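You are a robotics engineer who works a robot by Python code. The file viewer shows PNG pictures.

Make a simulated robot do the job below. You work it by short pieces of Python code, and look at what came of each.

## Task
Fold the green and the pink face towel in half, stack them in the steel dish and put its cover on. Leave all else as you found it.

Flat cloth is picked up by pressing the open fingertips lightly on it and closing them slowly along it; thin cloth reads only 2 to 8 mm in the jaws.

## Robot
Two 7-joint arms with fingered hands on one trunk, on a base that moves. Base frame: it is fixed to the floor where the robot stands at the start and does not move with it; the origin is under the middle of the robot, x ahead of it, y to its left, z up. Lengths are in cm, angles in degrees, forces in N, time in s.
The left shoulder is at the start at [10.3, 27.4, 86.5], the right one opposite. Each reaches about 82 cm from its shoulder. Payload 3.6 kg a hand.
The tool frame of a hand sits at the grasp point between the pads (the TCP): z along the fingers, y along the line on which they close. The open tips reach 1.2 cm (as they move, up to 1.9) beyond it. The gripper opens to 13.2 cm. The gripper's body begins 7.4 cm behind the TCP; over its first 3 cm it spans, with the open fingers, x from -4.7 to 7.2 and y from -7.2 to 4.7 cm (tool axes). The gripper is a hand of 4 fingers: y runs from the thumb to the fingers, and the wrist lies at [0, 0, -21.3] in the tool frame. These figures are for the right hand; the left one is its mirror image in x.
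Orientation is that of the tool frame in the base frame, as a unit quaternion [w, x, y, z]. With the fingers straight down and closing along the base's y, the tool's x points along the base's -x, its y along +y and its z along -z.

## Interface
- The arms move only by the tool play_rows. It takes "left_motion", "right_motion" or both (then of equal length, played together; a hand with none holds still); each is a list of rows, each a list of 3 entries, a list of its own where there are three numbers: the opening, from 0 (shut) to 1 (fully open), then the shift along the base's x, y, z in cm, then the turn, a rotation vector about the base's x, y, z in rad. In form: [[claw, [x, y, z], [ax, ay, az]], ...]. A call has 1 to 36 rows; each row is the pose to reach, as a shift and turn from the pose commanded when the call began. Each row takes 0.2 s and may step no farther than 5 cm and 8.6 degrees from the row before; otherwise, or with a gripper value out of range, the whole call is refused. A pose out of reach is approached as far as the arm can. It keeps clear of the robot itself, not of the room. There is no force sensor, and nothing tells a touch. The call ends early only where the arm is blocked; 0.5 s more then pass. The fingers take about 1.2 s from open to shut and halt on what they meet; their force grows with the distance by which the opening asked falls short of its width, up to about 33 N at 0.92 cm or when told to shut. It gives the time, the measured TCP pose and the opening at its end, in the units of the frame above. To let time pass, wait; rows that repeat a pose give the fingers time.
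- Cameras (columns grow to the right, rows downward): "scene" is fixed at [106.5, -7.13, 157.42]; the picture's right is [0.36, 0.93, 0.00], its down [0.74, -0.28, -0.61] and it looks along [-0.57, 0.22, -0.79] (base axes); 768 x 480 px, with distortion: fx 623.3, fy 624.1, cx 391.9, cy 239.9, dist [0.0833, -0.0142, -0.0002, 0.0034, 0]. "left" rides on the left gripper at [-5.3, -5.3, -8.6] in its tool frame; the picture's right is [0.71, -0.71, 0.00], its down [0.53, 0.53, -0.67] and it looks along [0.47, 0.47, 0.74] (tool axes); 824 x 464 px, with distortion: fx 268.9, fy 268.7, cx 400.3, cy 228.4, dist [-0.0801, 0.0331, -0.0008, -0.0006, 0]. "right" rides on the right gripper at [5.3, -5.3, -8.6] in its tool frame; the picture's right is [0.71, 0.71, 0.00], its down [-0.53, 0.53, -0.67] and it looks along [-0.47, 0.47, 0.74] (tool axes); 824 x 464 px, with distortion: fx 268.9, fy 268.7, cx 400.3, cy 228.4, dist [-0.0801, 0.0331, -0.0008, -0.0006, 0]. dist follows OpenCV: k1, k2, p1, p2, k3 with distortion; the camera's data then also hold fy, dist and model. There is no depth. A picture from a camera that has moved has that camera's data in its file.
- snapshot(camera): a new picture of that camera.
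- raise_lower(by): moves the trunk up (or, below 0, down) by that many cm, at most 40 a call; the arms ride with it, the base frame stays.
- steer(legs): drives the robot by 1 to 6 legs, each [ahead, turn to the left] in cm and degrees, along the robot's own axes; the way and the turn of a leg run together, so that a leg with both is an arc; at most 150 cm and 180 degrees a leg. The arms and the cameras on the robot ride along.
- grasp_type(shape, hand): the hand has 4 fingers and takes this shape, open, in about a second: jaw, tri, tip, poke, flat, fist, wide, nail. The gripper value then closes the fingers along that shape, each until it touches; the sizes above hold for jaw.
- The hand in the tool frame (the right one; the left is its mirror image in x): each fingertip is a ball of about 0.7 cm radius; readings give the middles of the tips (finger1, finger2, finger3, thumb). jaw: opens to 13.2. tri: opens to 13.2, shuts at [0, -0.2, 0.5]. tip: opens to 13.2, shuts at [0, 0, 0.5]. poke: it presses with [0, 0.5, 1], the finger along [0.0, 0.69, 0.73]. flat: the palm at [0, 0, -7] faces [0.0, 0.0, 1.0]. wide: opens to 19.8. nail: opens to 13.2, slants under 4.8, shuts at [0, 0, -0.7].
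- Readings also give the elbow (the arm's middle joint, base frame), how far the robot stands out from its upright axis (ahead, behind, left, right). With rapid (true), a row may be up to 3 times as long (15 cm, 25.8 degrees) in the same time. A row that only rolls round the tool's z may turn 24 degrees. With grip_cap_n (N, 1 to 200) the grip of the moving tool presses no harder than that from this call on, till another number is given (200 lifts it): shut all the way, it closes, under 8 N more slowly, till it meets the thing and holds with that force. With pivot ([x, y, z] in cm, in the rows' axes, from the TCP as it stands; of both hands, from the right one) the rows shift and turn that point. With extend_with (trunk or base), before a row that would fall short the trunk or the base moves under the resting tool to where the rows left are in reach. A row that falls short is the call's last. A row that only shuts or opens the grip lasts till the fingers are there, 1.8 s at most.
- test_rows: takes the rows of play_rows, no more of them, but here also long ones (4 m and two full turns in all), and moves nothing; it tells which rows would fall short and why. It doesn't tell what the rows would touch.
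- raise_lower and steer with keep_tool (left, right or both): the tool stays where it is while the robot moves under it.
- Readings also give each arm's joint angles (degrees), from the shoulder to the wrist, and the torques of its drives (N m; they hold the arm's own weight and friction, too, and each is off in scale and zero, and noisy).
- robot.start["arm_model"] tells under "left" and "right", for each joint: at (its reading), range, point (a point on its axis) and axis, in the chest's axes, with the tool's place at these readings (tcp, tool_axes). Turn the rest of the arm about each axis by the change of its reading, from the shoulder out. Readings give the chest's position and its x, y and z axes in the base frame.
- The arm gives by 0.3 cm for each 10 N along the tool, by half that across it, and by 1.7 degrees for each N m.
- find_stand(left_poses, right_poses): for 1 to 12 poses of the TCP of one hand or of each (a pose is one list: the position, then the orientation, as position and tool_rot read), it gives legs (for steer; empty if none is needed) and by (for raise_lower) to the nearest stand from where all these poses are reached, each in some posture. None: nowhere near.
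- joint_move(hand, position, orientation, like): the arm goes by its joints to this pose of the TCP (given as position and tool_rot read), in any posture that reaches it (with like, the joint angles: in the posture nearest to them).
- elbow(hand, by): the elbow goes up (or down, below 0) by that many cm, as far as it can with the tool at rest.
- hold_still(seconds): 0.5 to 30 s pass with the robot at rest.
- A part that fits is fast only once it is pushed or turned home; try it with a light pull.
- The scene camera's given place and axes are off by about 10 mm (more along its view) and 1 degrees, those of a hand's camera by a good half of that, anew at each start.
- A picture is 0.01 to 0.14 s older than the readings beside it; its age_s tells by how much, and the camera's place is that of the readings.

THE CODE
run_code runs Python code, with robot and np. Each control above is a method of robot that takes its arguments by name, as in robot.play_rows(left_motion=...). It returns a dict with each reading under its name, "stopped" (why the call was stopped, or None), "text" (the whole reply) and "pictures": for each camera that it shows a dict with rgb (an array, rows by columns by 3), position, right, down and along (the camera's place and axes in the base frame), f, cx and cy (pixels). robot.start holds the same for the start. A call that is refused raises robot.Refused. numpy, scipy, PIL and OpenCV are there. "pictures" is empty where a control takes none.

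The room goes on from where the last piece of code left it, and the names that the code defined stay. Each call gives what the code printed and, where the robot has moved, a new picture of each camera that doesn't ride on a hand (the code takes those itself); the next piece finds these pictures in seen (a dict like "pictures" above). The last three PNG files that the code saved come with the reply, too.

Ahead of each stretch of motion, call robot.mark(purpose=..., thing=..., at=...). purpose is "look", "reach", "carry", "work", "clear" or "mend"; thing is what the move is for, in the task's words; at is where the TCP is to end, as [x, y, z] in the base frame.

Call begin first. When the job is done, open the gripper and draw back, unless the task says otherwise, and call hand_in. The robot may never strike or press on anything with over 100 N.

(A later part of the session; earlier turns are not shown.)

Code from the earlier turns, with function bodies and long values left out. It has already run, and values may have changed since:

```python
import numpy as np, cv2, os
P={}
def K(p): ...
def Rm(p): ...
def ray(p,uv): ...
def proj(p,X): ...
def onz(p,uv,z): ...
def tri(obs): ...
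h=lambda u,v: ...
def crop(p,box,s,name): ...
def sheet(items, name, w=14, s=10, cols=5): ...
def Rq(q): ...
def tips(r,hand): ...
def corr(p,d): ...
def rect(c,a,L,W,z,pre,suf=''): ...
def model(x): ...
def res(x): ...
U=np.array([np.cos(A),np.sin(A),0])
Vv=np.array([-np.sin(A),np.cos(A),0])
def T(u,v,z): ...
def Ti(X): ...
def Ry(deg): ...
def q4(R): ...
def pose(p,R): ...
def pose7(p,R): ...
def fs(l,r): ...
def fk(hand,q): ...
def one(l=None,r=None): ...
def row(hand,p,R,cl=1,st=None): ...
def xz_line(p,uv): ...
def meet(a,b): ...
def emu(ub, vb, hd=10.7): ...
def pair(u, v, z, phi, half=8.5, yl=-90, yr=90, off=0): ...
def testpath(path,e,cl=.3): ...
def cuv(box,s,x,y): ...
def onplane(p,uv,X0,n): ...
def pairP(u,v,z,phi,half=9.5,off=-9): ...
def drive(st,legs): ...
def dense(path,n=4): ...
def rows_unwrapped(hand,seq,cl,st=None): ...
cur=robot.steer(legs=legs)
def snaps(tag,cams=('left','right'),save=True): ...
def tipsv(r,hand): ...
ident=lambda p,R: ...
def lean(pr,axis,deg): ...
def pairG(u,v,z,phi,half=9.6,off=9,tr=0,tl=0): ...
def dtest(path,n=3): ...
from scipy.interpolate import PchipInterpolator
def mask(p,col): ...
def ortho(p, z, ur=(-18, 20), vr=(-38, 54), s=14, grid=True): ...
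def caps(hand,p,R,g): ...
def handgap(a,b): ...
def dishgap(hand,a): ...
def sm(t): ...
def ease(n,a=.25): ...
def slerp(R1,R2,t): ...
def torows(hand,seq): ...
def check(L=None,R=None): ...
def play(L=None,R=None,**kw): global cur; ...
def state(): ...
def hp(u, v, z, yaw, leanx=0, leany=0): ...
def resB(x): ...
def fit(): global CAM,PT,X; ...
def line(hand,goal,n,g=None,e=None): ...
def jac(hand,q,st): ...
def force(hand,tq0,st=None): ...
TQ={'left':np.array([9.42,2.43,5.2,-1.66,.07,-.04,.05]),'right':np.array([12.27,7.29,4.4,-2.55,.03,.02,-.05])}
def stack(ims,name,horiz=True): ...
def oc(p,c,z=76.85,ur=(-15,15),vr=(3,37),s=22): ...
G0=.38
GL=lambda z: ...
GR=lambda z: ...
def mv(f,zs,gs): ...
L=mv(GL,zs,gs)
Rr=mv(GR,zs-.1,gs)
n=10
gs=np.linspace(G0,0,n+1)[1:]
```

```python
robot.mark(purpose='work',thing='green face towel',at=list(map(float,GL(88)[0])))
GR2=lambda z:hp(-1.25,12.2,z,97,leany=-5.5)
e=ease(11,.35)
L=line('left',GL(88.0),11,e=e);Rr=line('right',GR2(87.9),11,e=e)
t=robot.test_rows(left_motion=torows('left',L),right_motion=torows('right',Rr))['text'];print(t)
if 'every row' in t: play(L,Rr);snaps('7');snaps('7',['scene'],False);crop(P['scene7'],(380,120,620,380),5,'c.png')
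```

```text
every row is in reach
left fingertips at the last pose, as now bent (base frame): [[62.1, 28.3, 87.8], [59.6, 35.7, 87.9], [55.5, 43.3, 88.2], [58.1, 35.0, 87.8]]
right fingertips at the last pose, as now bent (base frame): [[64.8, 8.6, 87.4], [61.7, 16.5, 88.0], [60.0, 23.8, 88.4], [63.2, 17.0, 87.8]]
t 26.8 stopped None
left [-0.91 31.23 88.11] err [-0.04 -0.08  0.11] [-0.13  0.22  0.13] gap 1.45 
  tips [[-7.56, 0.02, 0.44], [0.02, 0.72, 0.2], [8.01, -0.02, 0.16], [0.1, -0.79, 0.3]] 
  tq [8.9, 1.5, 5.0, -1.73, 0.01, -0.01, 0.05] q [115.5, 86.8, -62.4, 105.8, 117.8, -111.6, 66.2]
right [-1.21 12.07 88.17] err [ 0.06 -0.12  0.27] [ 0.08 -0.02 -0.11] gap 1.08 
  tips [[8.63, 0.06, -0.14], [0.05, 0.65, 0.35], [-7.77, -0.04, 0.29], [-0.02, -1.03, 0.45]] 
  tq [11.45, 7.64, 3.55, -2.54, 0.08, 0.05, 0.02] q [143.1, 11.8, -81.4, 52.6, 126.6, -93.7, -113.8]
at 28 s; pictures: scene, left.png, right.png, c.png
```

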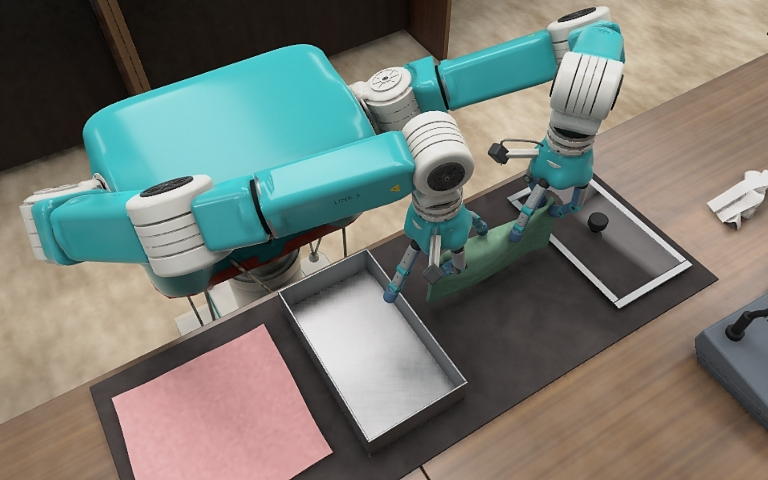

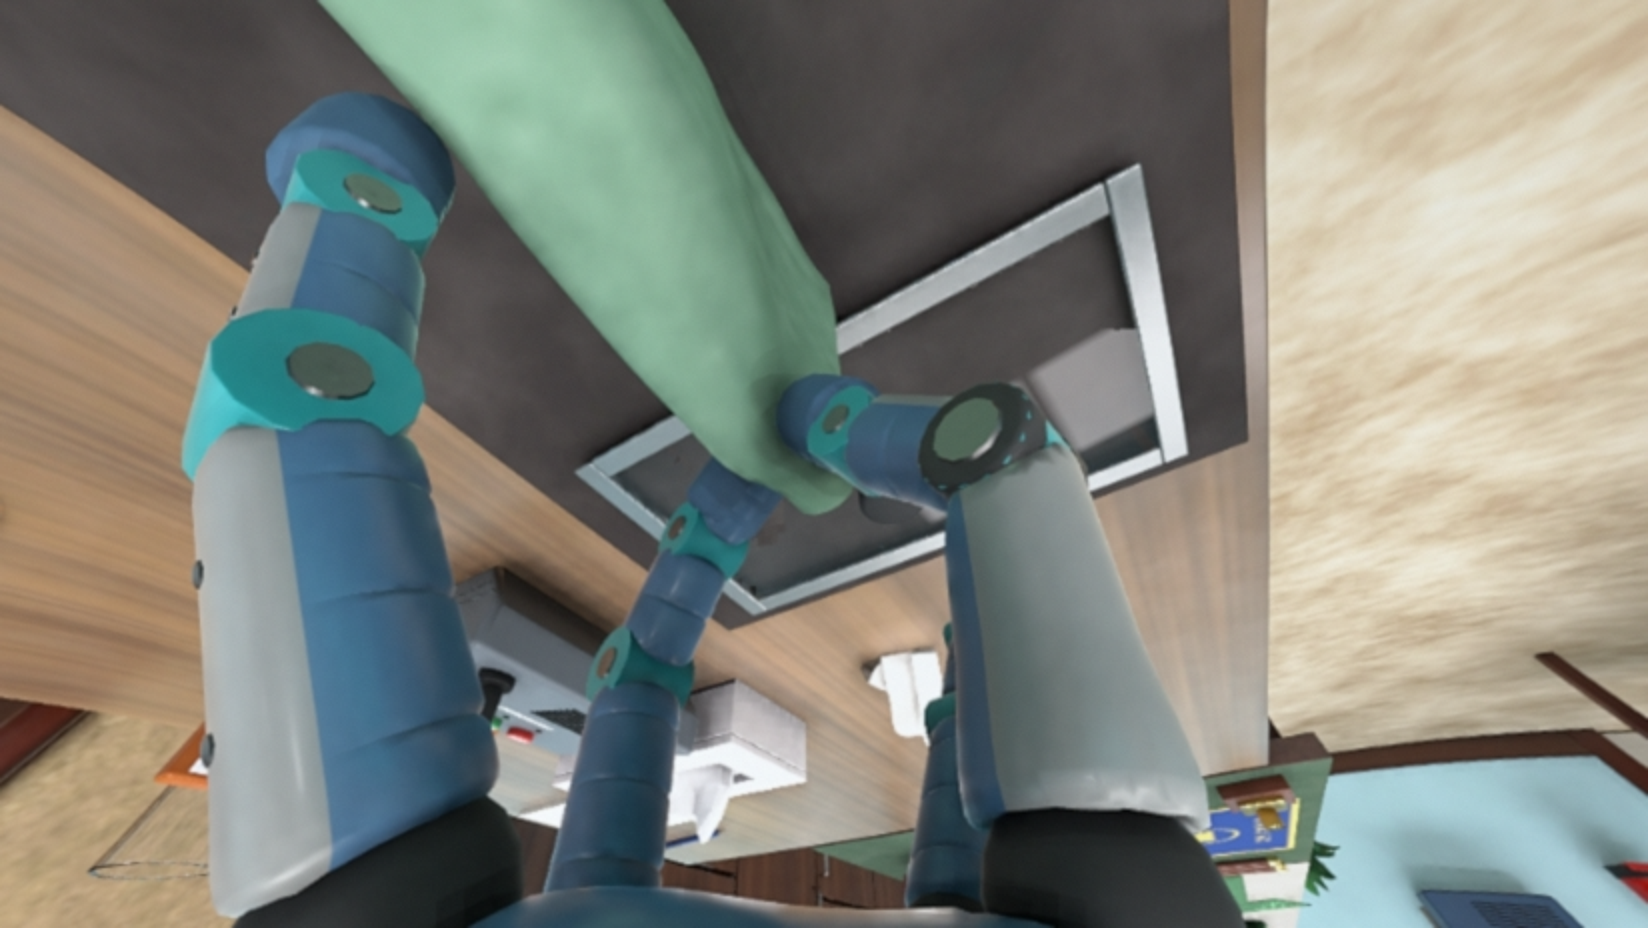

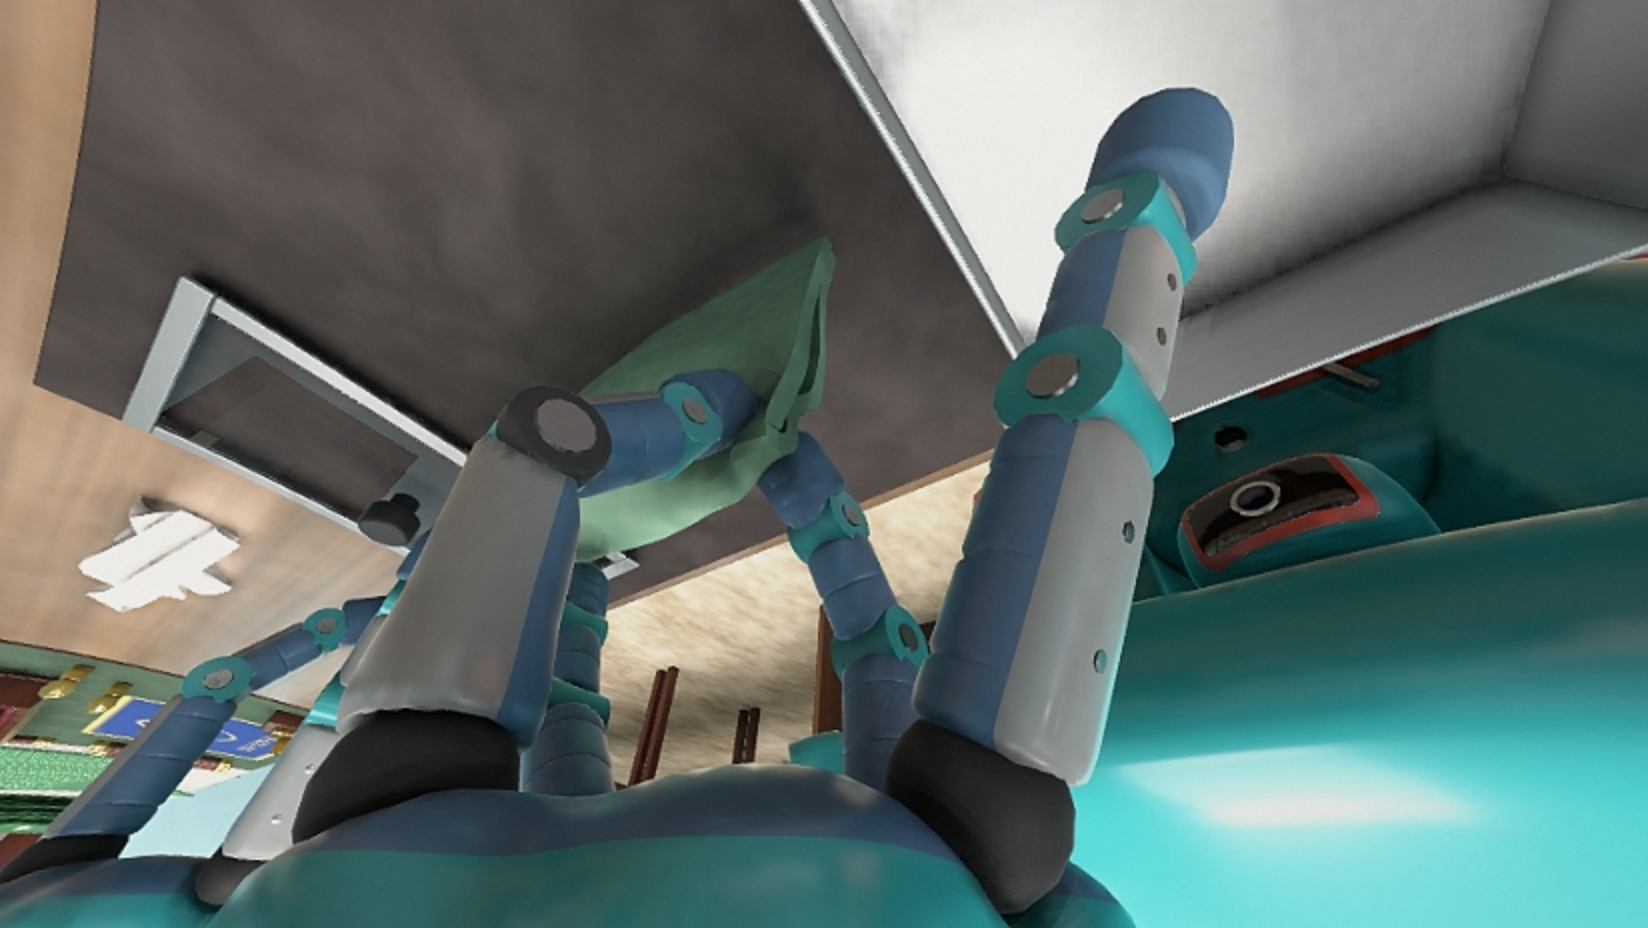

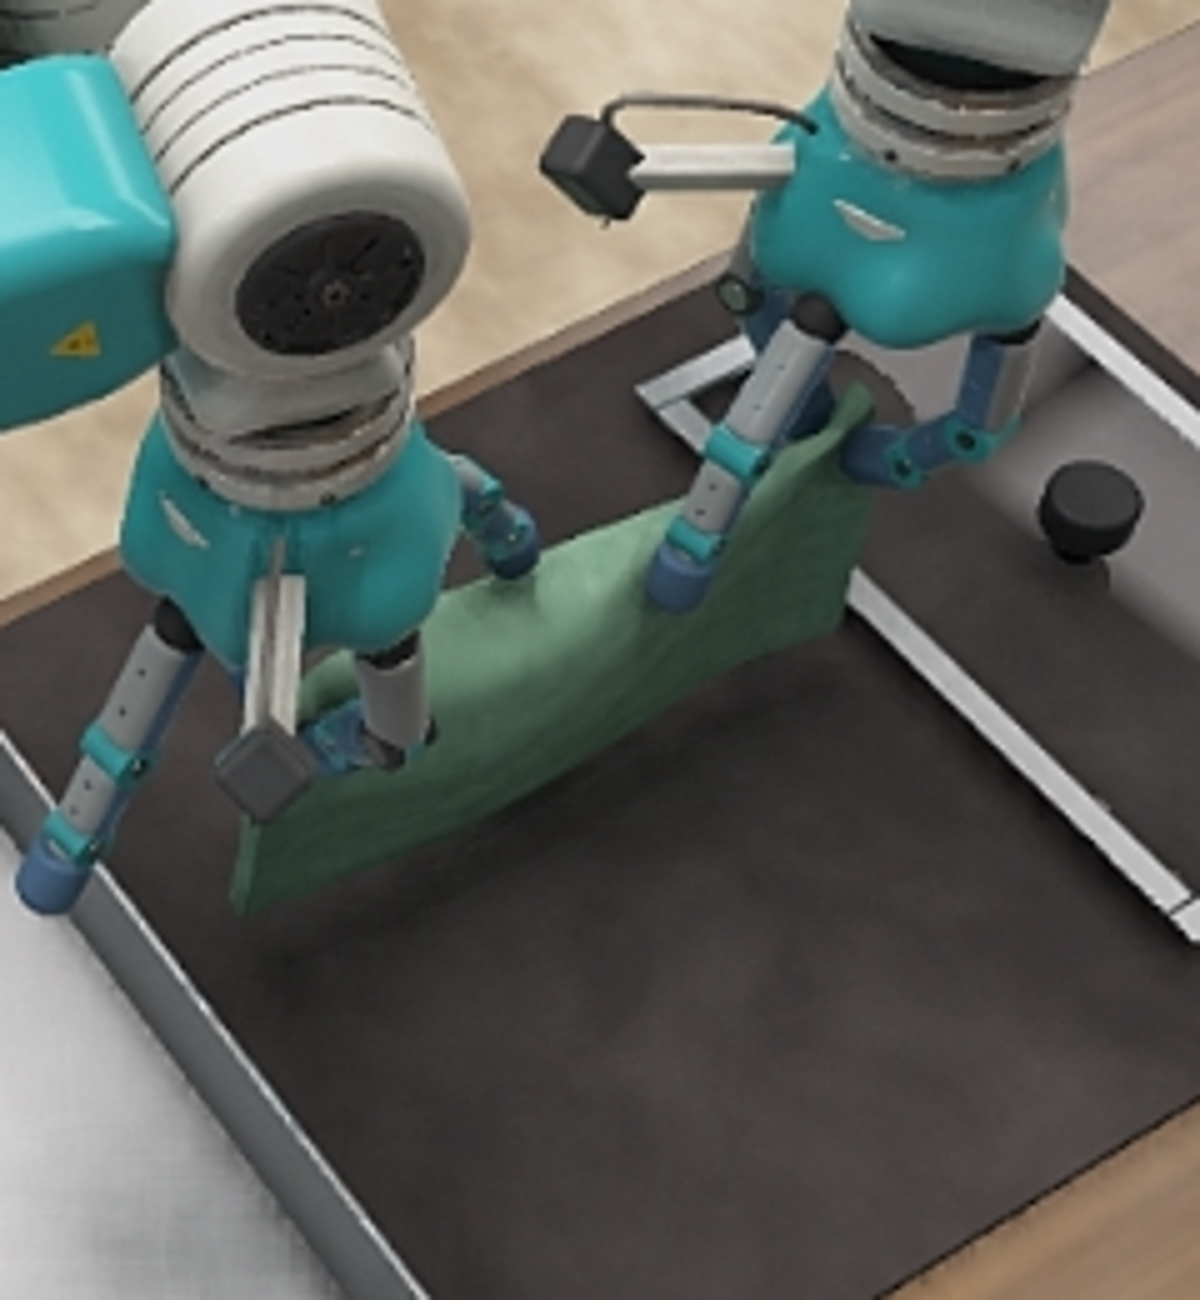

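```python
Sc=corr(P['scene7'],CAM['scene']);Lc=corr(P['left7'],CAM['left']);Rc=corr(P['right7'],CAM['right'])
b=(380,120)
print('R corner',Ti(tri([(Sc,cuv(b,5,243,915)),(Rc,h(826,238))])[0]))
print('L corner',Ti(tri([(Sc,cuv(b,5,838,630)),(Lc,h(828,283))])[0]))
print('mid bottom',Ti(onplane(Sc,cuv(b,5,560,775),T(-1.1,22,80),U)),'mid top',Ti(onplane(Sc,cuv(b,5,590,535),T(-1.1,22,80),U)),'L apex',Ti(onplane(Sc,cuv(b,5,858,385),T(-.9,22,80),U)))
def intool(hand,p,uv,xs):
    t=np.array(cur[hand+'_position']);R_=Rq(cur[hand+'_tool_rot'])
    return R_.inv().apply(onplane(p,uv,t+R_.apply([xs,0,0]),R_.apply([1,0,0]))-t)
for nm,uv in[('th pip',(966,428)),('th dip',(835,418)),('f2 pip',(606,662)),('f2 dip',(677,525))]: print('L',nm,intool('left',Lc,h(*uv),-.85))
for nm,uv in[('th pip',(563,423)),('th dip',(693,410)),('f2 pip',(908,636)),('f2 dip',(850,515))]: print('R',nm,intool('right',Rc,h(*uv),.85))
```

```text
R corner [-1.84 11.48 77.27]
L corner [-1.23 33.76 76.39]
mid bottom [-1.1  22.9  76.86] mid top [-1.1  22.05 89.13] L apex [-0.9  31.31 90.09]
L th pip [-0.85 -3.95 -3.21]
L th dip [-0.85 -2.04 -1.29]
L f2 pip [-0.85  3.88 -3.27]
L f2 dip [-0.85  2.25 -0.9 ]
R th pip [ 0.85 -4.05 -3.82]
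R th dip [ 0.85 -2.35 -1.94]
R f2 pip [ 0.85  3.06 -3.84]
R f2 dip [ 0.85  1.6  -1.71]
at 28 s; pictures: none, as the robot has not moved
```

```python
def caps(hand,p,R,g):
    sx=1 if hand=='right' else -1;t=.9+6.4*g;L=[];pip=3.9+2*g;dip=2.2+4.7*g;sp=(8.0,.3) if g<.05 else (9.6,-.9)
    for s in(1,-1):
        L+=[([s*3.8,0,-7.1],[s*sp[0],0,sp[1]],.95),([0,s*3.8,-7.1],[0,s*pip,-3.5],.95),([0,s*pip,-3.5],[0,s*dip,-1.3],.95),([0,s*dip,-1.3],[0,s*t,.4],.85)]
    L+=[([0,0,-11],[0,0,-22],4.8),([sx*3,-3,-13],[sx*5.9,-5.9,-9.5],1.9)]
    return [(p+R.apply(np.linspace(a,b,9)),r) for a,b,r in L]
def heldG(u,v,z,phi,lr=-5.5,g=0,D=19.1):
    # (u,v): middle of the pair; phi: its turn
    d=np.array([-np.sin(np.radians(phi)),np.cos(np.radians(phi))]);c=np.array([u,v])
    a,b=c+d*D/2,c-d*D/2
    return hp(a[0],a[1],z,-77+phi+1.2)+(g,),hp(b[0],b[1],z-.12,97+phi+1.2,leany=lr)+(g,)
n=24;L=[];Rr=[]
tk=[0,.15,.35,.55,.72,.85,1]
fphi=PchipInterpolator([0,.06,.62,.74,1],[-1.2,-3.5,-82,-90,-90])
fRu=PchipInterpolator(tk,[-1.25,-1.9,-5.2,-8.9,-10.1,-10.15,-10.15]);fRv=PchipInterpolator(tk,[12.2,11.7,10.0,7.7,6.2,5.9,5.9]);fz=PchipInterpolator(tk,[88,89.8,92.1,92.6,92.4,90.8,88.4])
for i in range(n):
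    t=(i+1)/n;phi=float(fphi(t));d=np.array([-np.sin(np.radians(phi)),np.cos(np.radians(phi))]);c=np.array([fRu(t),fRv(t)])+d*19.1/2
    a,b=heldG(c[0],c[1],float(fz(t)),phi,lr=-5.5-2.5*np.sin(np.pi*min(1,t/.7))+3.5*sm((t-.6)/.4));L.append(a);Rr.append(b)
check(L,Rr)
lay=[(5.7,87.5),(5.2,86.6),(4.4,85.8),(3.4,84.9),(2.3,83.9),(1.2,82.8),(.1,81.8),(-.9,80.9),(-1.8,80.2),(-2.4,79.7)]
LL,RR=zip(*[heldG(-.6,v,z,-90,-2) for v,z in lay]);check(L+list(LL),Rr+list(RR))
```

```text
left step 2.51 7.4 dish gap [9.  9.  9.  9.  9.  9.  9.  9.  9.  9.  9.  9.  9.  9.  9.  9.  9.  9.
 9.  8.4 7.8 7.1 6.4 5.7]
right step 1.04 7.4 dish gap [5.6 6.1 6.5 7.  7.6 8.1 8.6 8.9 8.5 8.5 8.6 8.9 9.  9.  9.  9.  9.  9.
 8.9 8.2 7.6 7.  6.3 5.6]
hand gap [2.8 2.8 2.8 2.8 2.8 2.8 2.8 2.9 2.9 2.8 2.8 2.8 2.8 2.8 2.8 2.8 2.8 2.7
 2.7 2.7 2.7 2.7 2.7 2.7]
every row is in reach
left step 2.51 7.4 dish gap [9.  9.  9.  9.  9.  9.  9.  9.  9.  9.  9.  9.  9.  9.  9.  9.  9.  9.
 9.  8.4 7.8 7.1 6.4 5.7 4.8 4.1 3.6 3.4 3.3 2.8 2.5 2.  1.7 1. ]
right step 1.56 7.4 dish gap [5.6 6.1 6.5 7.  7.6 8.1 8.6 8.9 8.5 8.5 8.6 8.9 9.  9.  9.  9.  9.  9.
 8.9 8.2 7.6 7.  6.3 5.6 4.7 3.9 3.5 3.  2.3 1.8 1.5 1.4 1.2 0.9]
hand gap [2.8 2.8 2.8 2.8 2.8 2.8 2.8 2.9 2.9 2.8 2.8 2.8 2.8 2.8 2.8 2.8 2.8 2.7
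 2.7 2.7 2.7 2.7 2.7 2.7 2.7 2.7 2.7 2.7 2.7 2.7 2.7 2.7 2.7 2.7]
every row is in reach
at 28 s; pictures: scene
```

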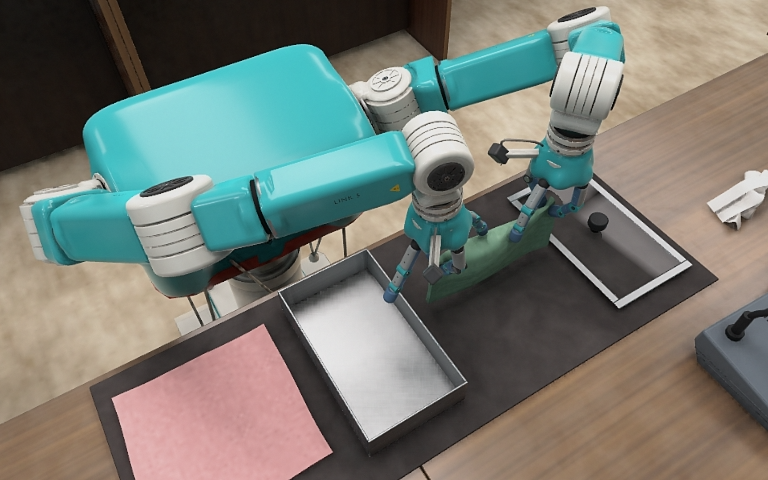

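```python
robot.mark(purpose='carry',thing='green face towel',at=list(map(float,LL[-1][0])))
play(L,Rr);snaps('8');snaps('8',['scene'],False);crop(P['scene8'],(260,180,520,470),4,'c.png')
```

```text
t 33.4 stopped None
left [ 8.86  5.8  88.48] err [-0.07 -0.12  0.08] [-0.05  0.22  0.06] gap 1.42 
  tips [[-7.56, 0.02, 0.44], [0.02, 0.72, 0.2], [8.2, -0.05, 0.17], [0.1, -0.79, 0.3]] 
  tq [14.61, 3.78, 4.63, -2.12, 0.08, -0.02, 0.02] q [131.3, 40.3, -78.8, 68.4, 115.7, -103.7, -15.3]
right [-10.16   5.79  88.55] err [ 0.01 -0.11  0.27] [-0.1   0.01 -0.37] gap 1.08 
  tips [[8.63, 0.06, -0.14], [0.05, 0.65, 0.35], [-7.77, -0.04, 0.29], [-0.02, -0.99, 0.33]] 
  tq [9.66, 6.58, 4.0, -2.81, 0.01, 0.1, 0.03] q [148.7, 26.4, -80.9, 86.1, 130.6, -88.9, -7.3]
at 34 s; pictures: scene, left.png, right.png, c.png
```

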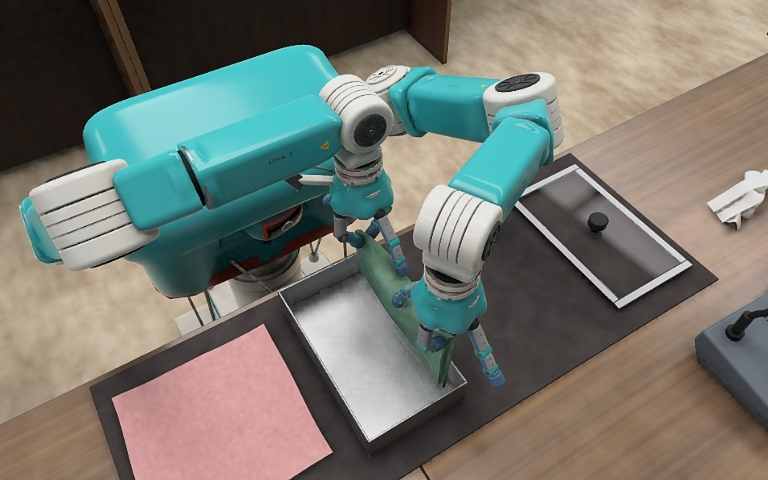

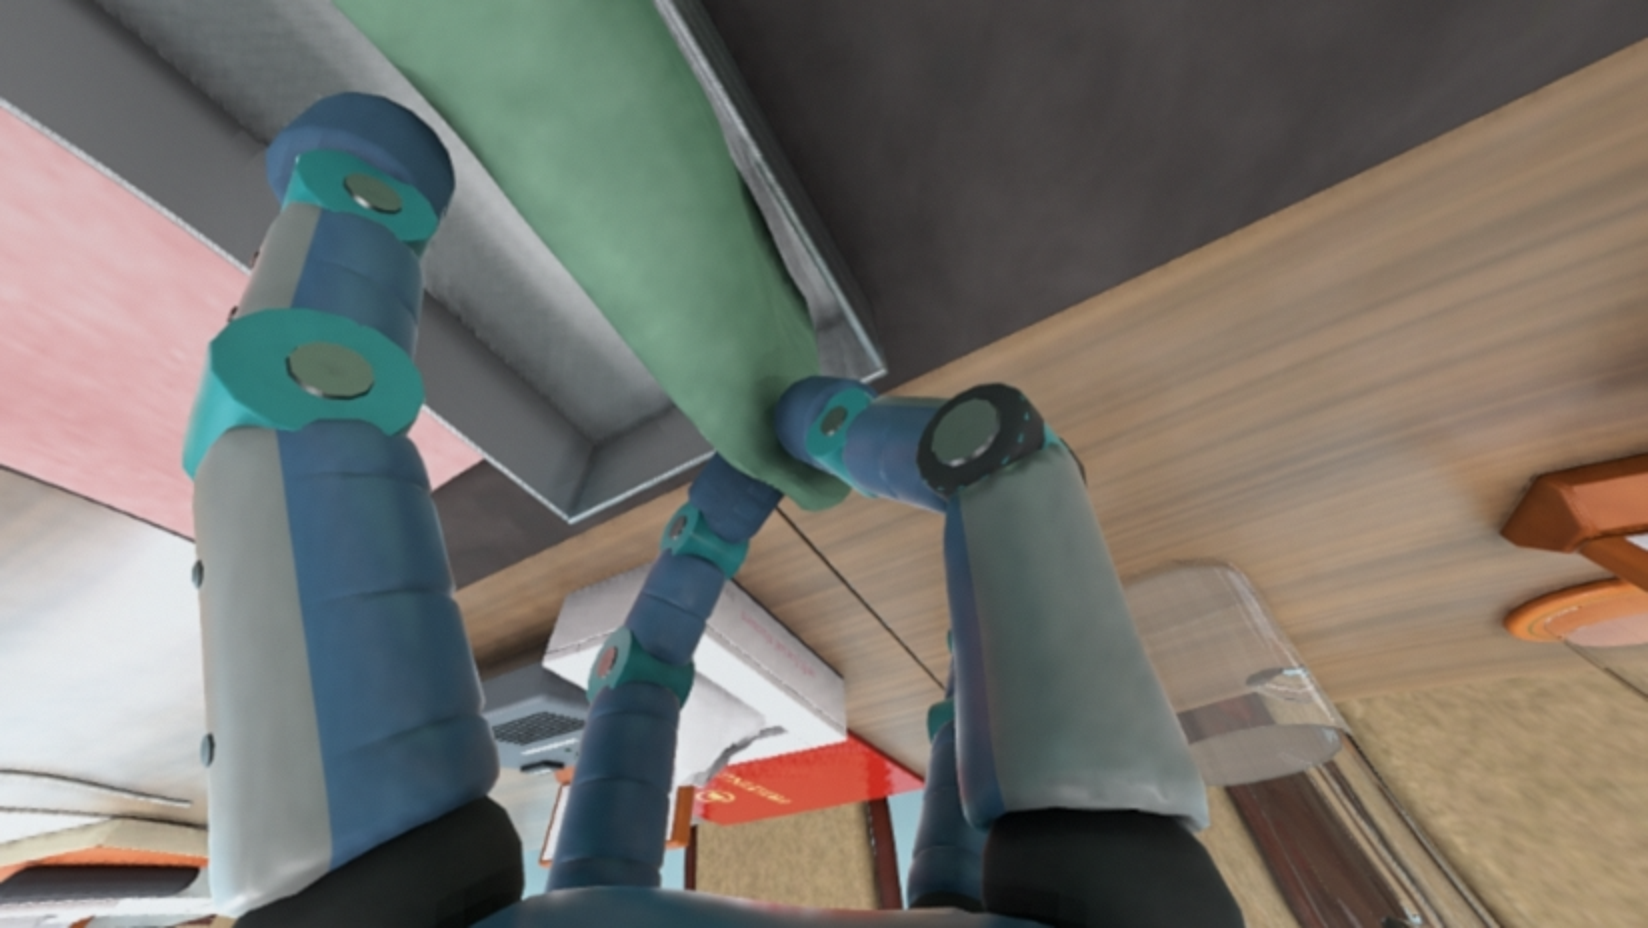

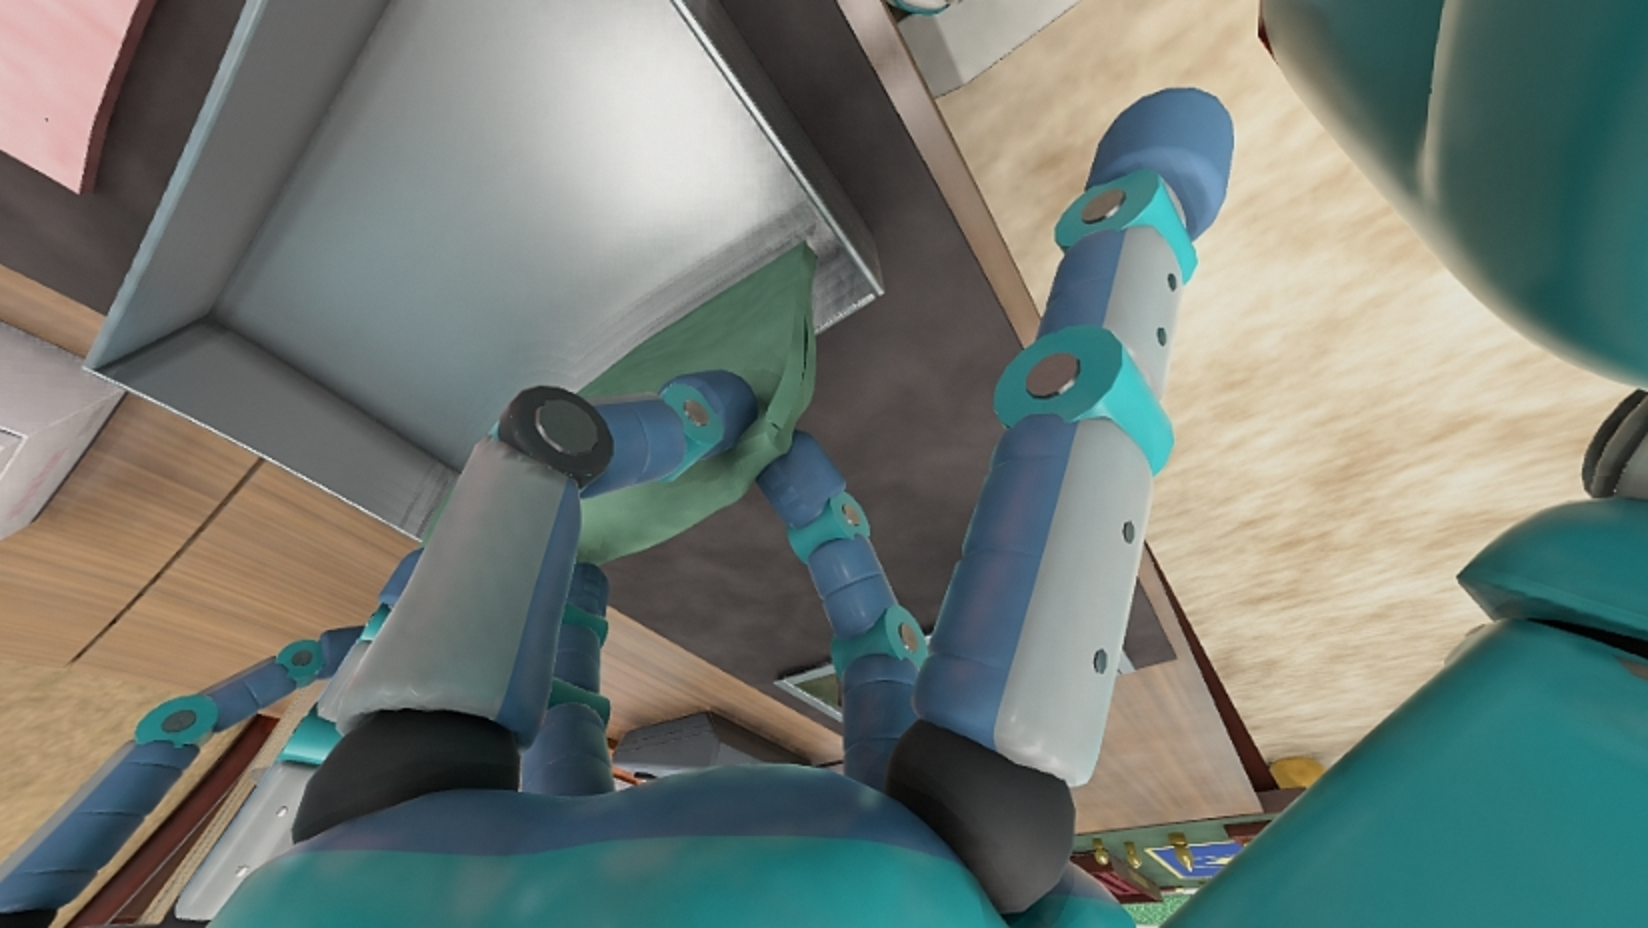

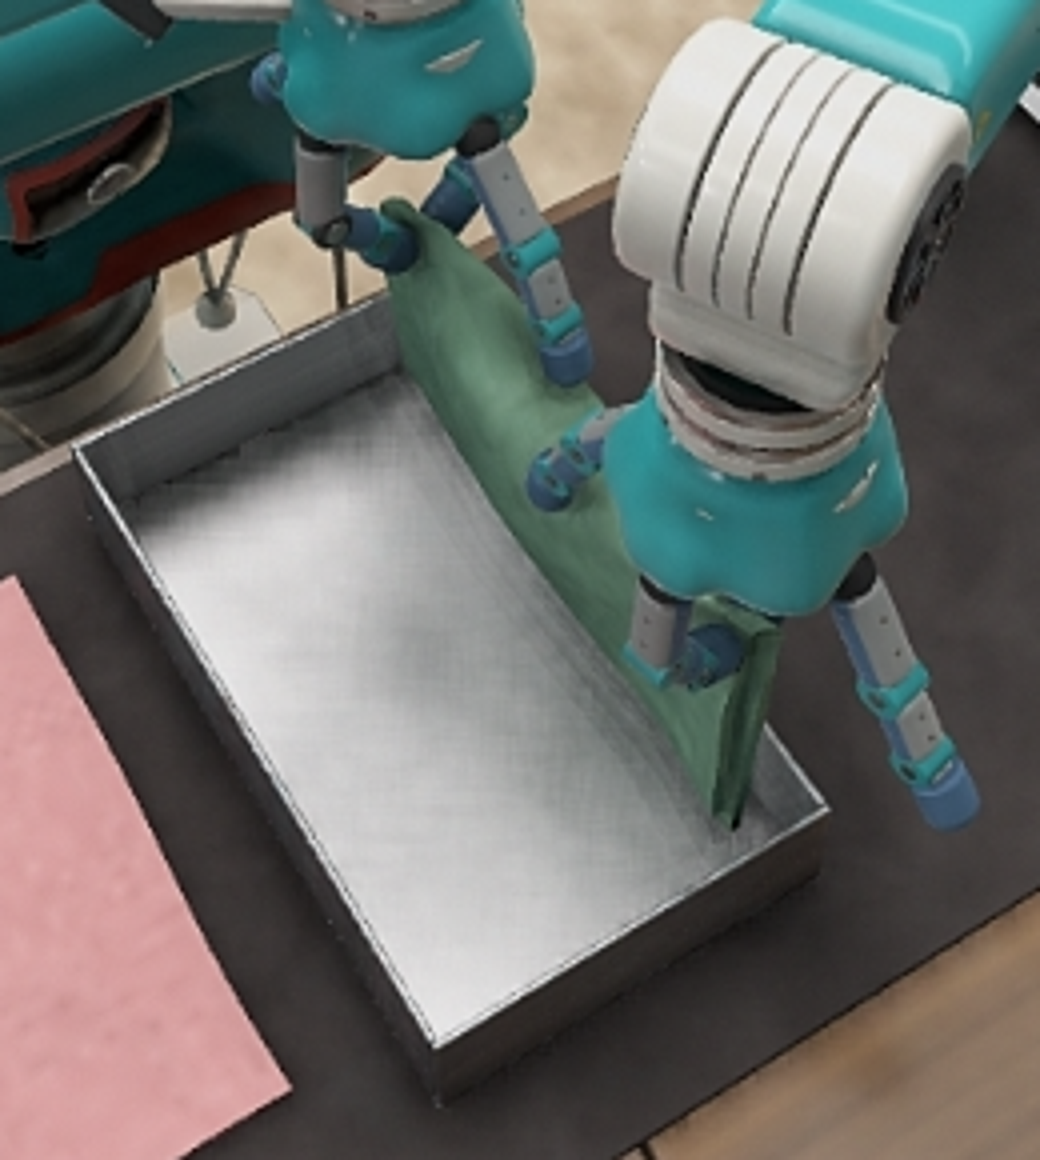

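```python
Sc=corr(P['scene8'],CAM['scene']);Lc=corr(P['left8'],CAM['left']);Rc=corr(P['right8'],CAM['right']);b=(260,180)
for o in([(Sc,cuv(b,4,403,366)),(Rc,h(804,240))],[(Sc,cuv(b,4,738,829)),(Lc,h(808,305))]): x,e_=tri(o);print(Ti(x),e_)
print(Ti(onplane(Sc,cuv(b,4,403,366),T(-11.3,0,0),U)),Ti(onplane(Sc,cuv(b,4,735,829),T(10.7,0,0),U)),Ti(onplane(Rc,h(804,240),T(-11.3,5.5,0),Vv)))
for nm,p,uv in[('dF-',Rc,(83,367)),('dN+',Rc,(885,291)),('dF+',Lc,(887,373)),('dF-',Lc,(570,524))]: print(nm,Ti(onz(p,h(*uv),81.32)))
print('floor corner',Ti(onplane(Rc,h(212,317),T(12.7,0,0),U)),Ti(onplane(Lc,h(597,443),T(0,-7.33,0),Vv)))
```

```text
[-11.35   5.3   78.68] [0.003308151337787609, 0.0033081513377877323]
[10.78  5.57 77.94] [0.08013216581262748, 0.08013216581261791]
[-11.3    5.27  78.75] [10.7  5.4 78. ] [-11.18   5.5   78.  ]
dF- [12.52 -7.6  81.32]
dN+ [-13.09   7.3   81.32]
dF+ [12.85  7.47 81.32]
dF- [12.83 -7.56 81.32]
floor corner [12.7  -7.28 76.56] [12.4  -7.33 76.46]
at 34 s; pictures: none, as the robot has not moved
```

```python
lay=[(6.05,87.85),(5.75,87.05),(5.0,86.3),(4.0,85.5),(2.9,84.45),(1.8,83.3),(.7,82.1),(-.4,81.05),(-1.35,80.25),(-2.0,79.75),(-2.25,79.6)]
LL,RR=zip(*[heldG(-.4,v,z,-90,-2) for v,z in lay])
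play(list(LL),list(RR));snaps('9');snaps('9',['scene'],False);crop(P['scene9'],(260,180,520,470),4,'c.png')
```

```text
t 36.2 stopped None
left [ 9.05 -2.36 79.85] err [-0.08 -0.13  0.25] [-0.05  0.22  0.06] gap 1.42 
  tips [[-7.56, 0.02, 0.44], [0.02, 0.72, 0.2], [8.35, -0.08, 0.12], [0.1, -0.79, 0.3]] 
  tq [15.33, 4.82, 4.81, -1.62, 0.02, 0.01, 0.03] q [126.9, 28.0, -82.2, 65.3, 112.4, -94.1, -10.3]
right [-9.92 -2.22 79.75] err [0.02 0.04 0.27] [ 0.02  0.03 -0.37] gap 1.08 
  tips [[8.63, 0.06, -0.14], [0.05, 0.65, 0.35], [-7.77, -0.04, 0.29], [-0.02, -0.99, 0.33]] 
  tq [10.2, 3.37, 4.4, -3.08, 0.12, -0.09, 0.01] q [141.7, 39.5, -86.8, 111.3, 123.4, -76.5, -2.3]
at 36 s; pictures: scene, left.png, right.png, c.png
```

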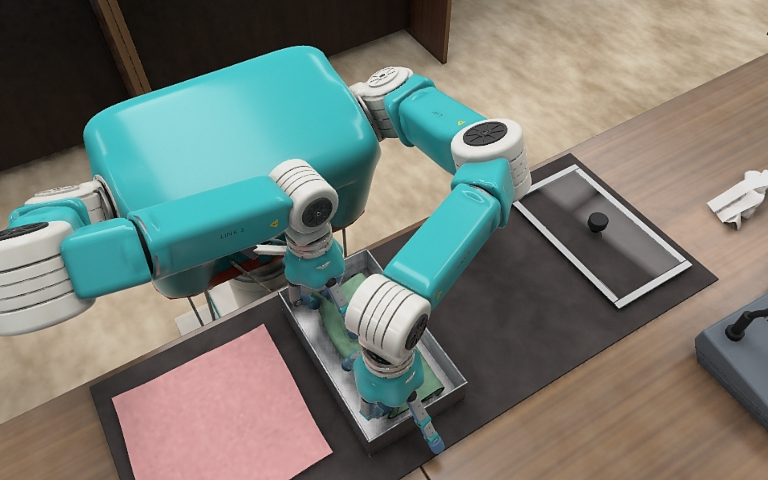

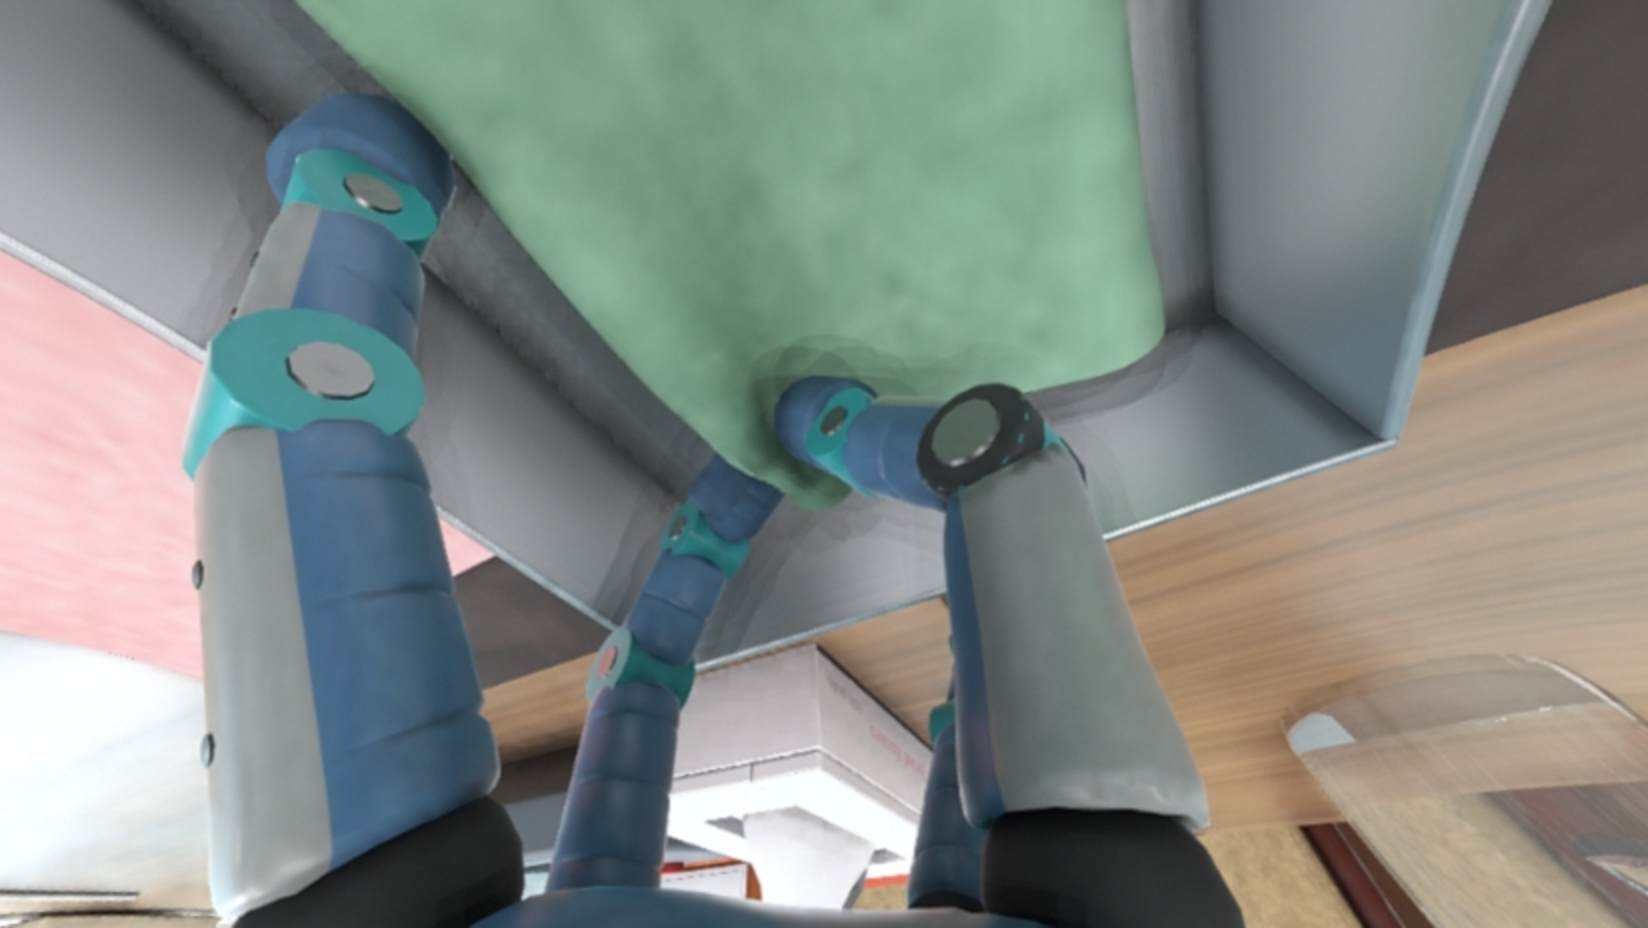

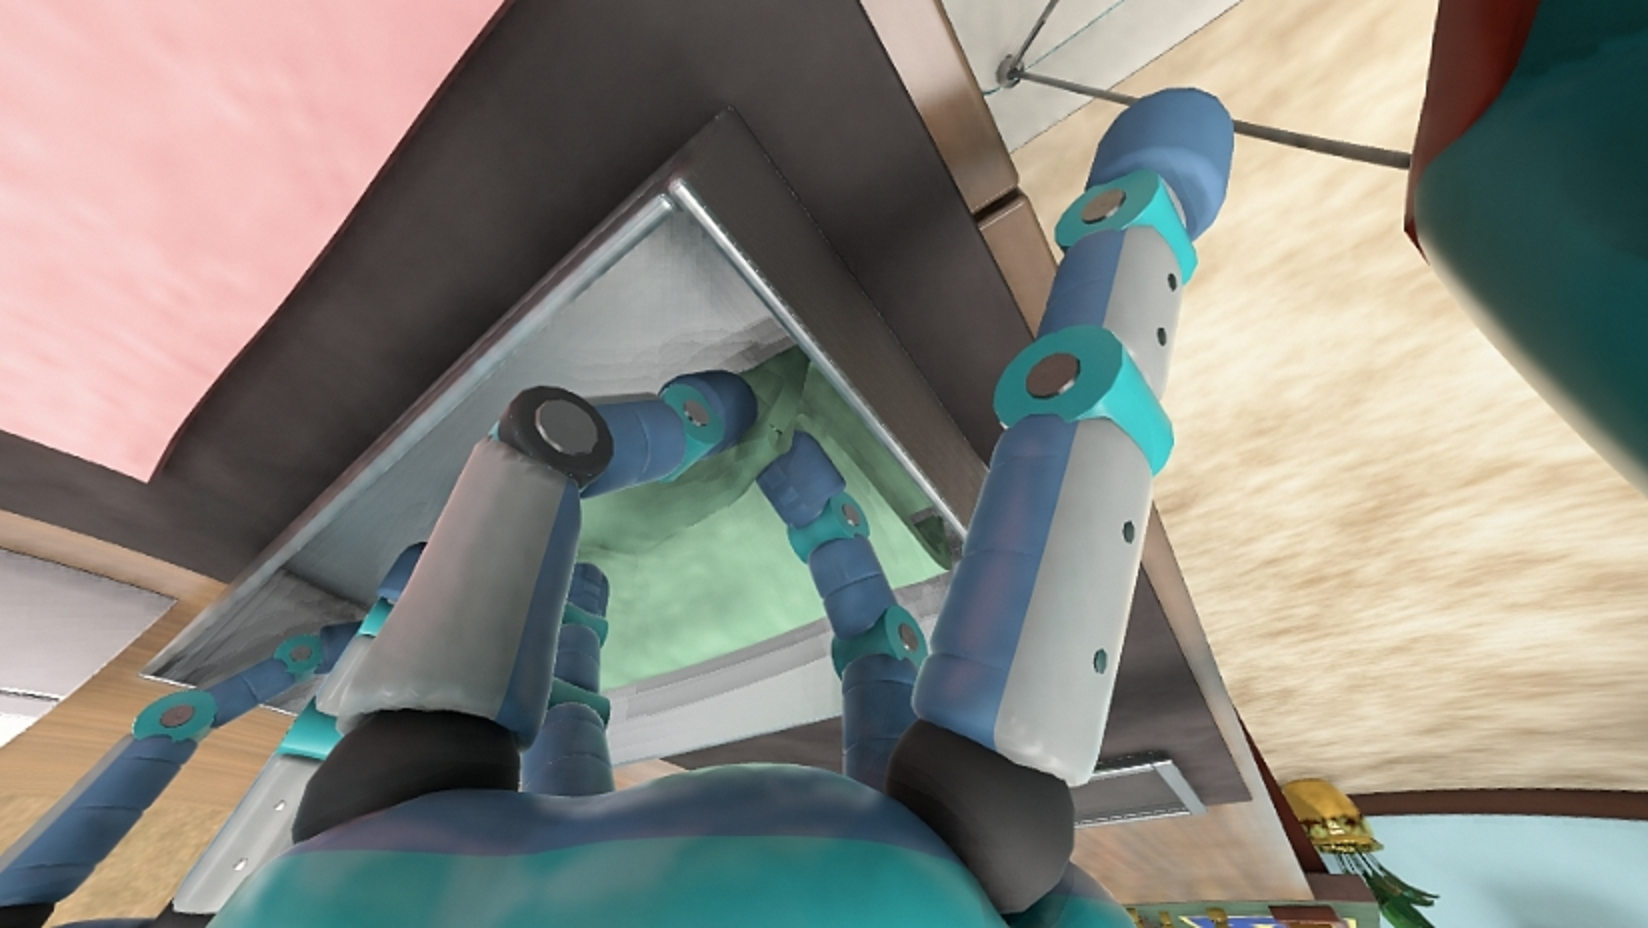

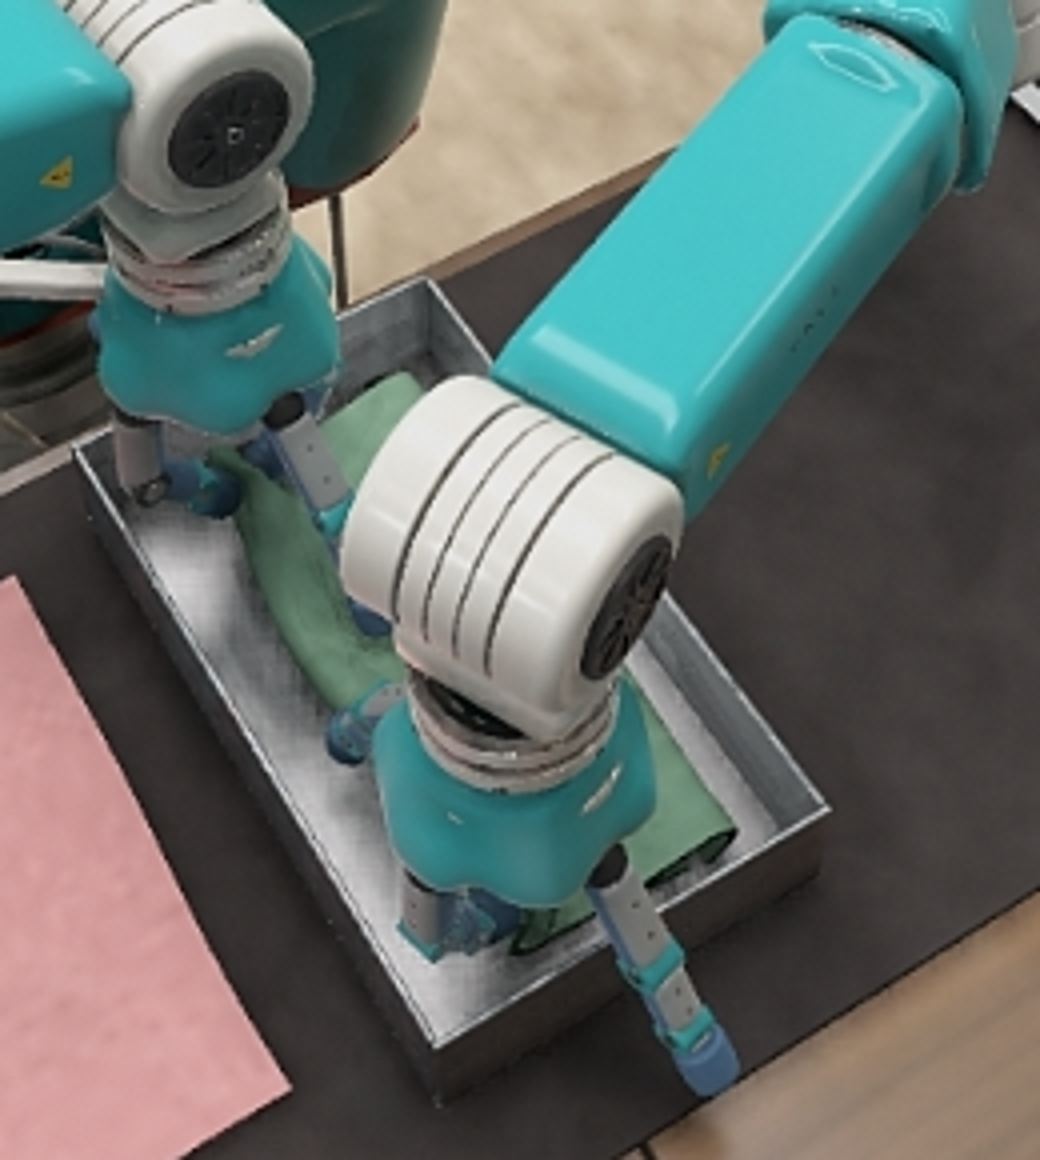

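```python
crop(P['scene9'],(375,360,465,430),14,'a.png');crop(P['right9'],(370,160,500,330),8,'b.png')
stack([oc(P['left9'],'left',77.3,(-14,14),(-10,10),30),oc(P['scene9'],'scene',77.3,(-14,14),(-10,10),30)],'c.png')
```

```text
at 36 s; pictures: a.png, b.png, c.png
```

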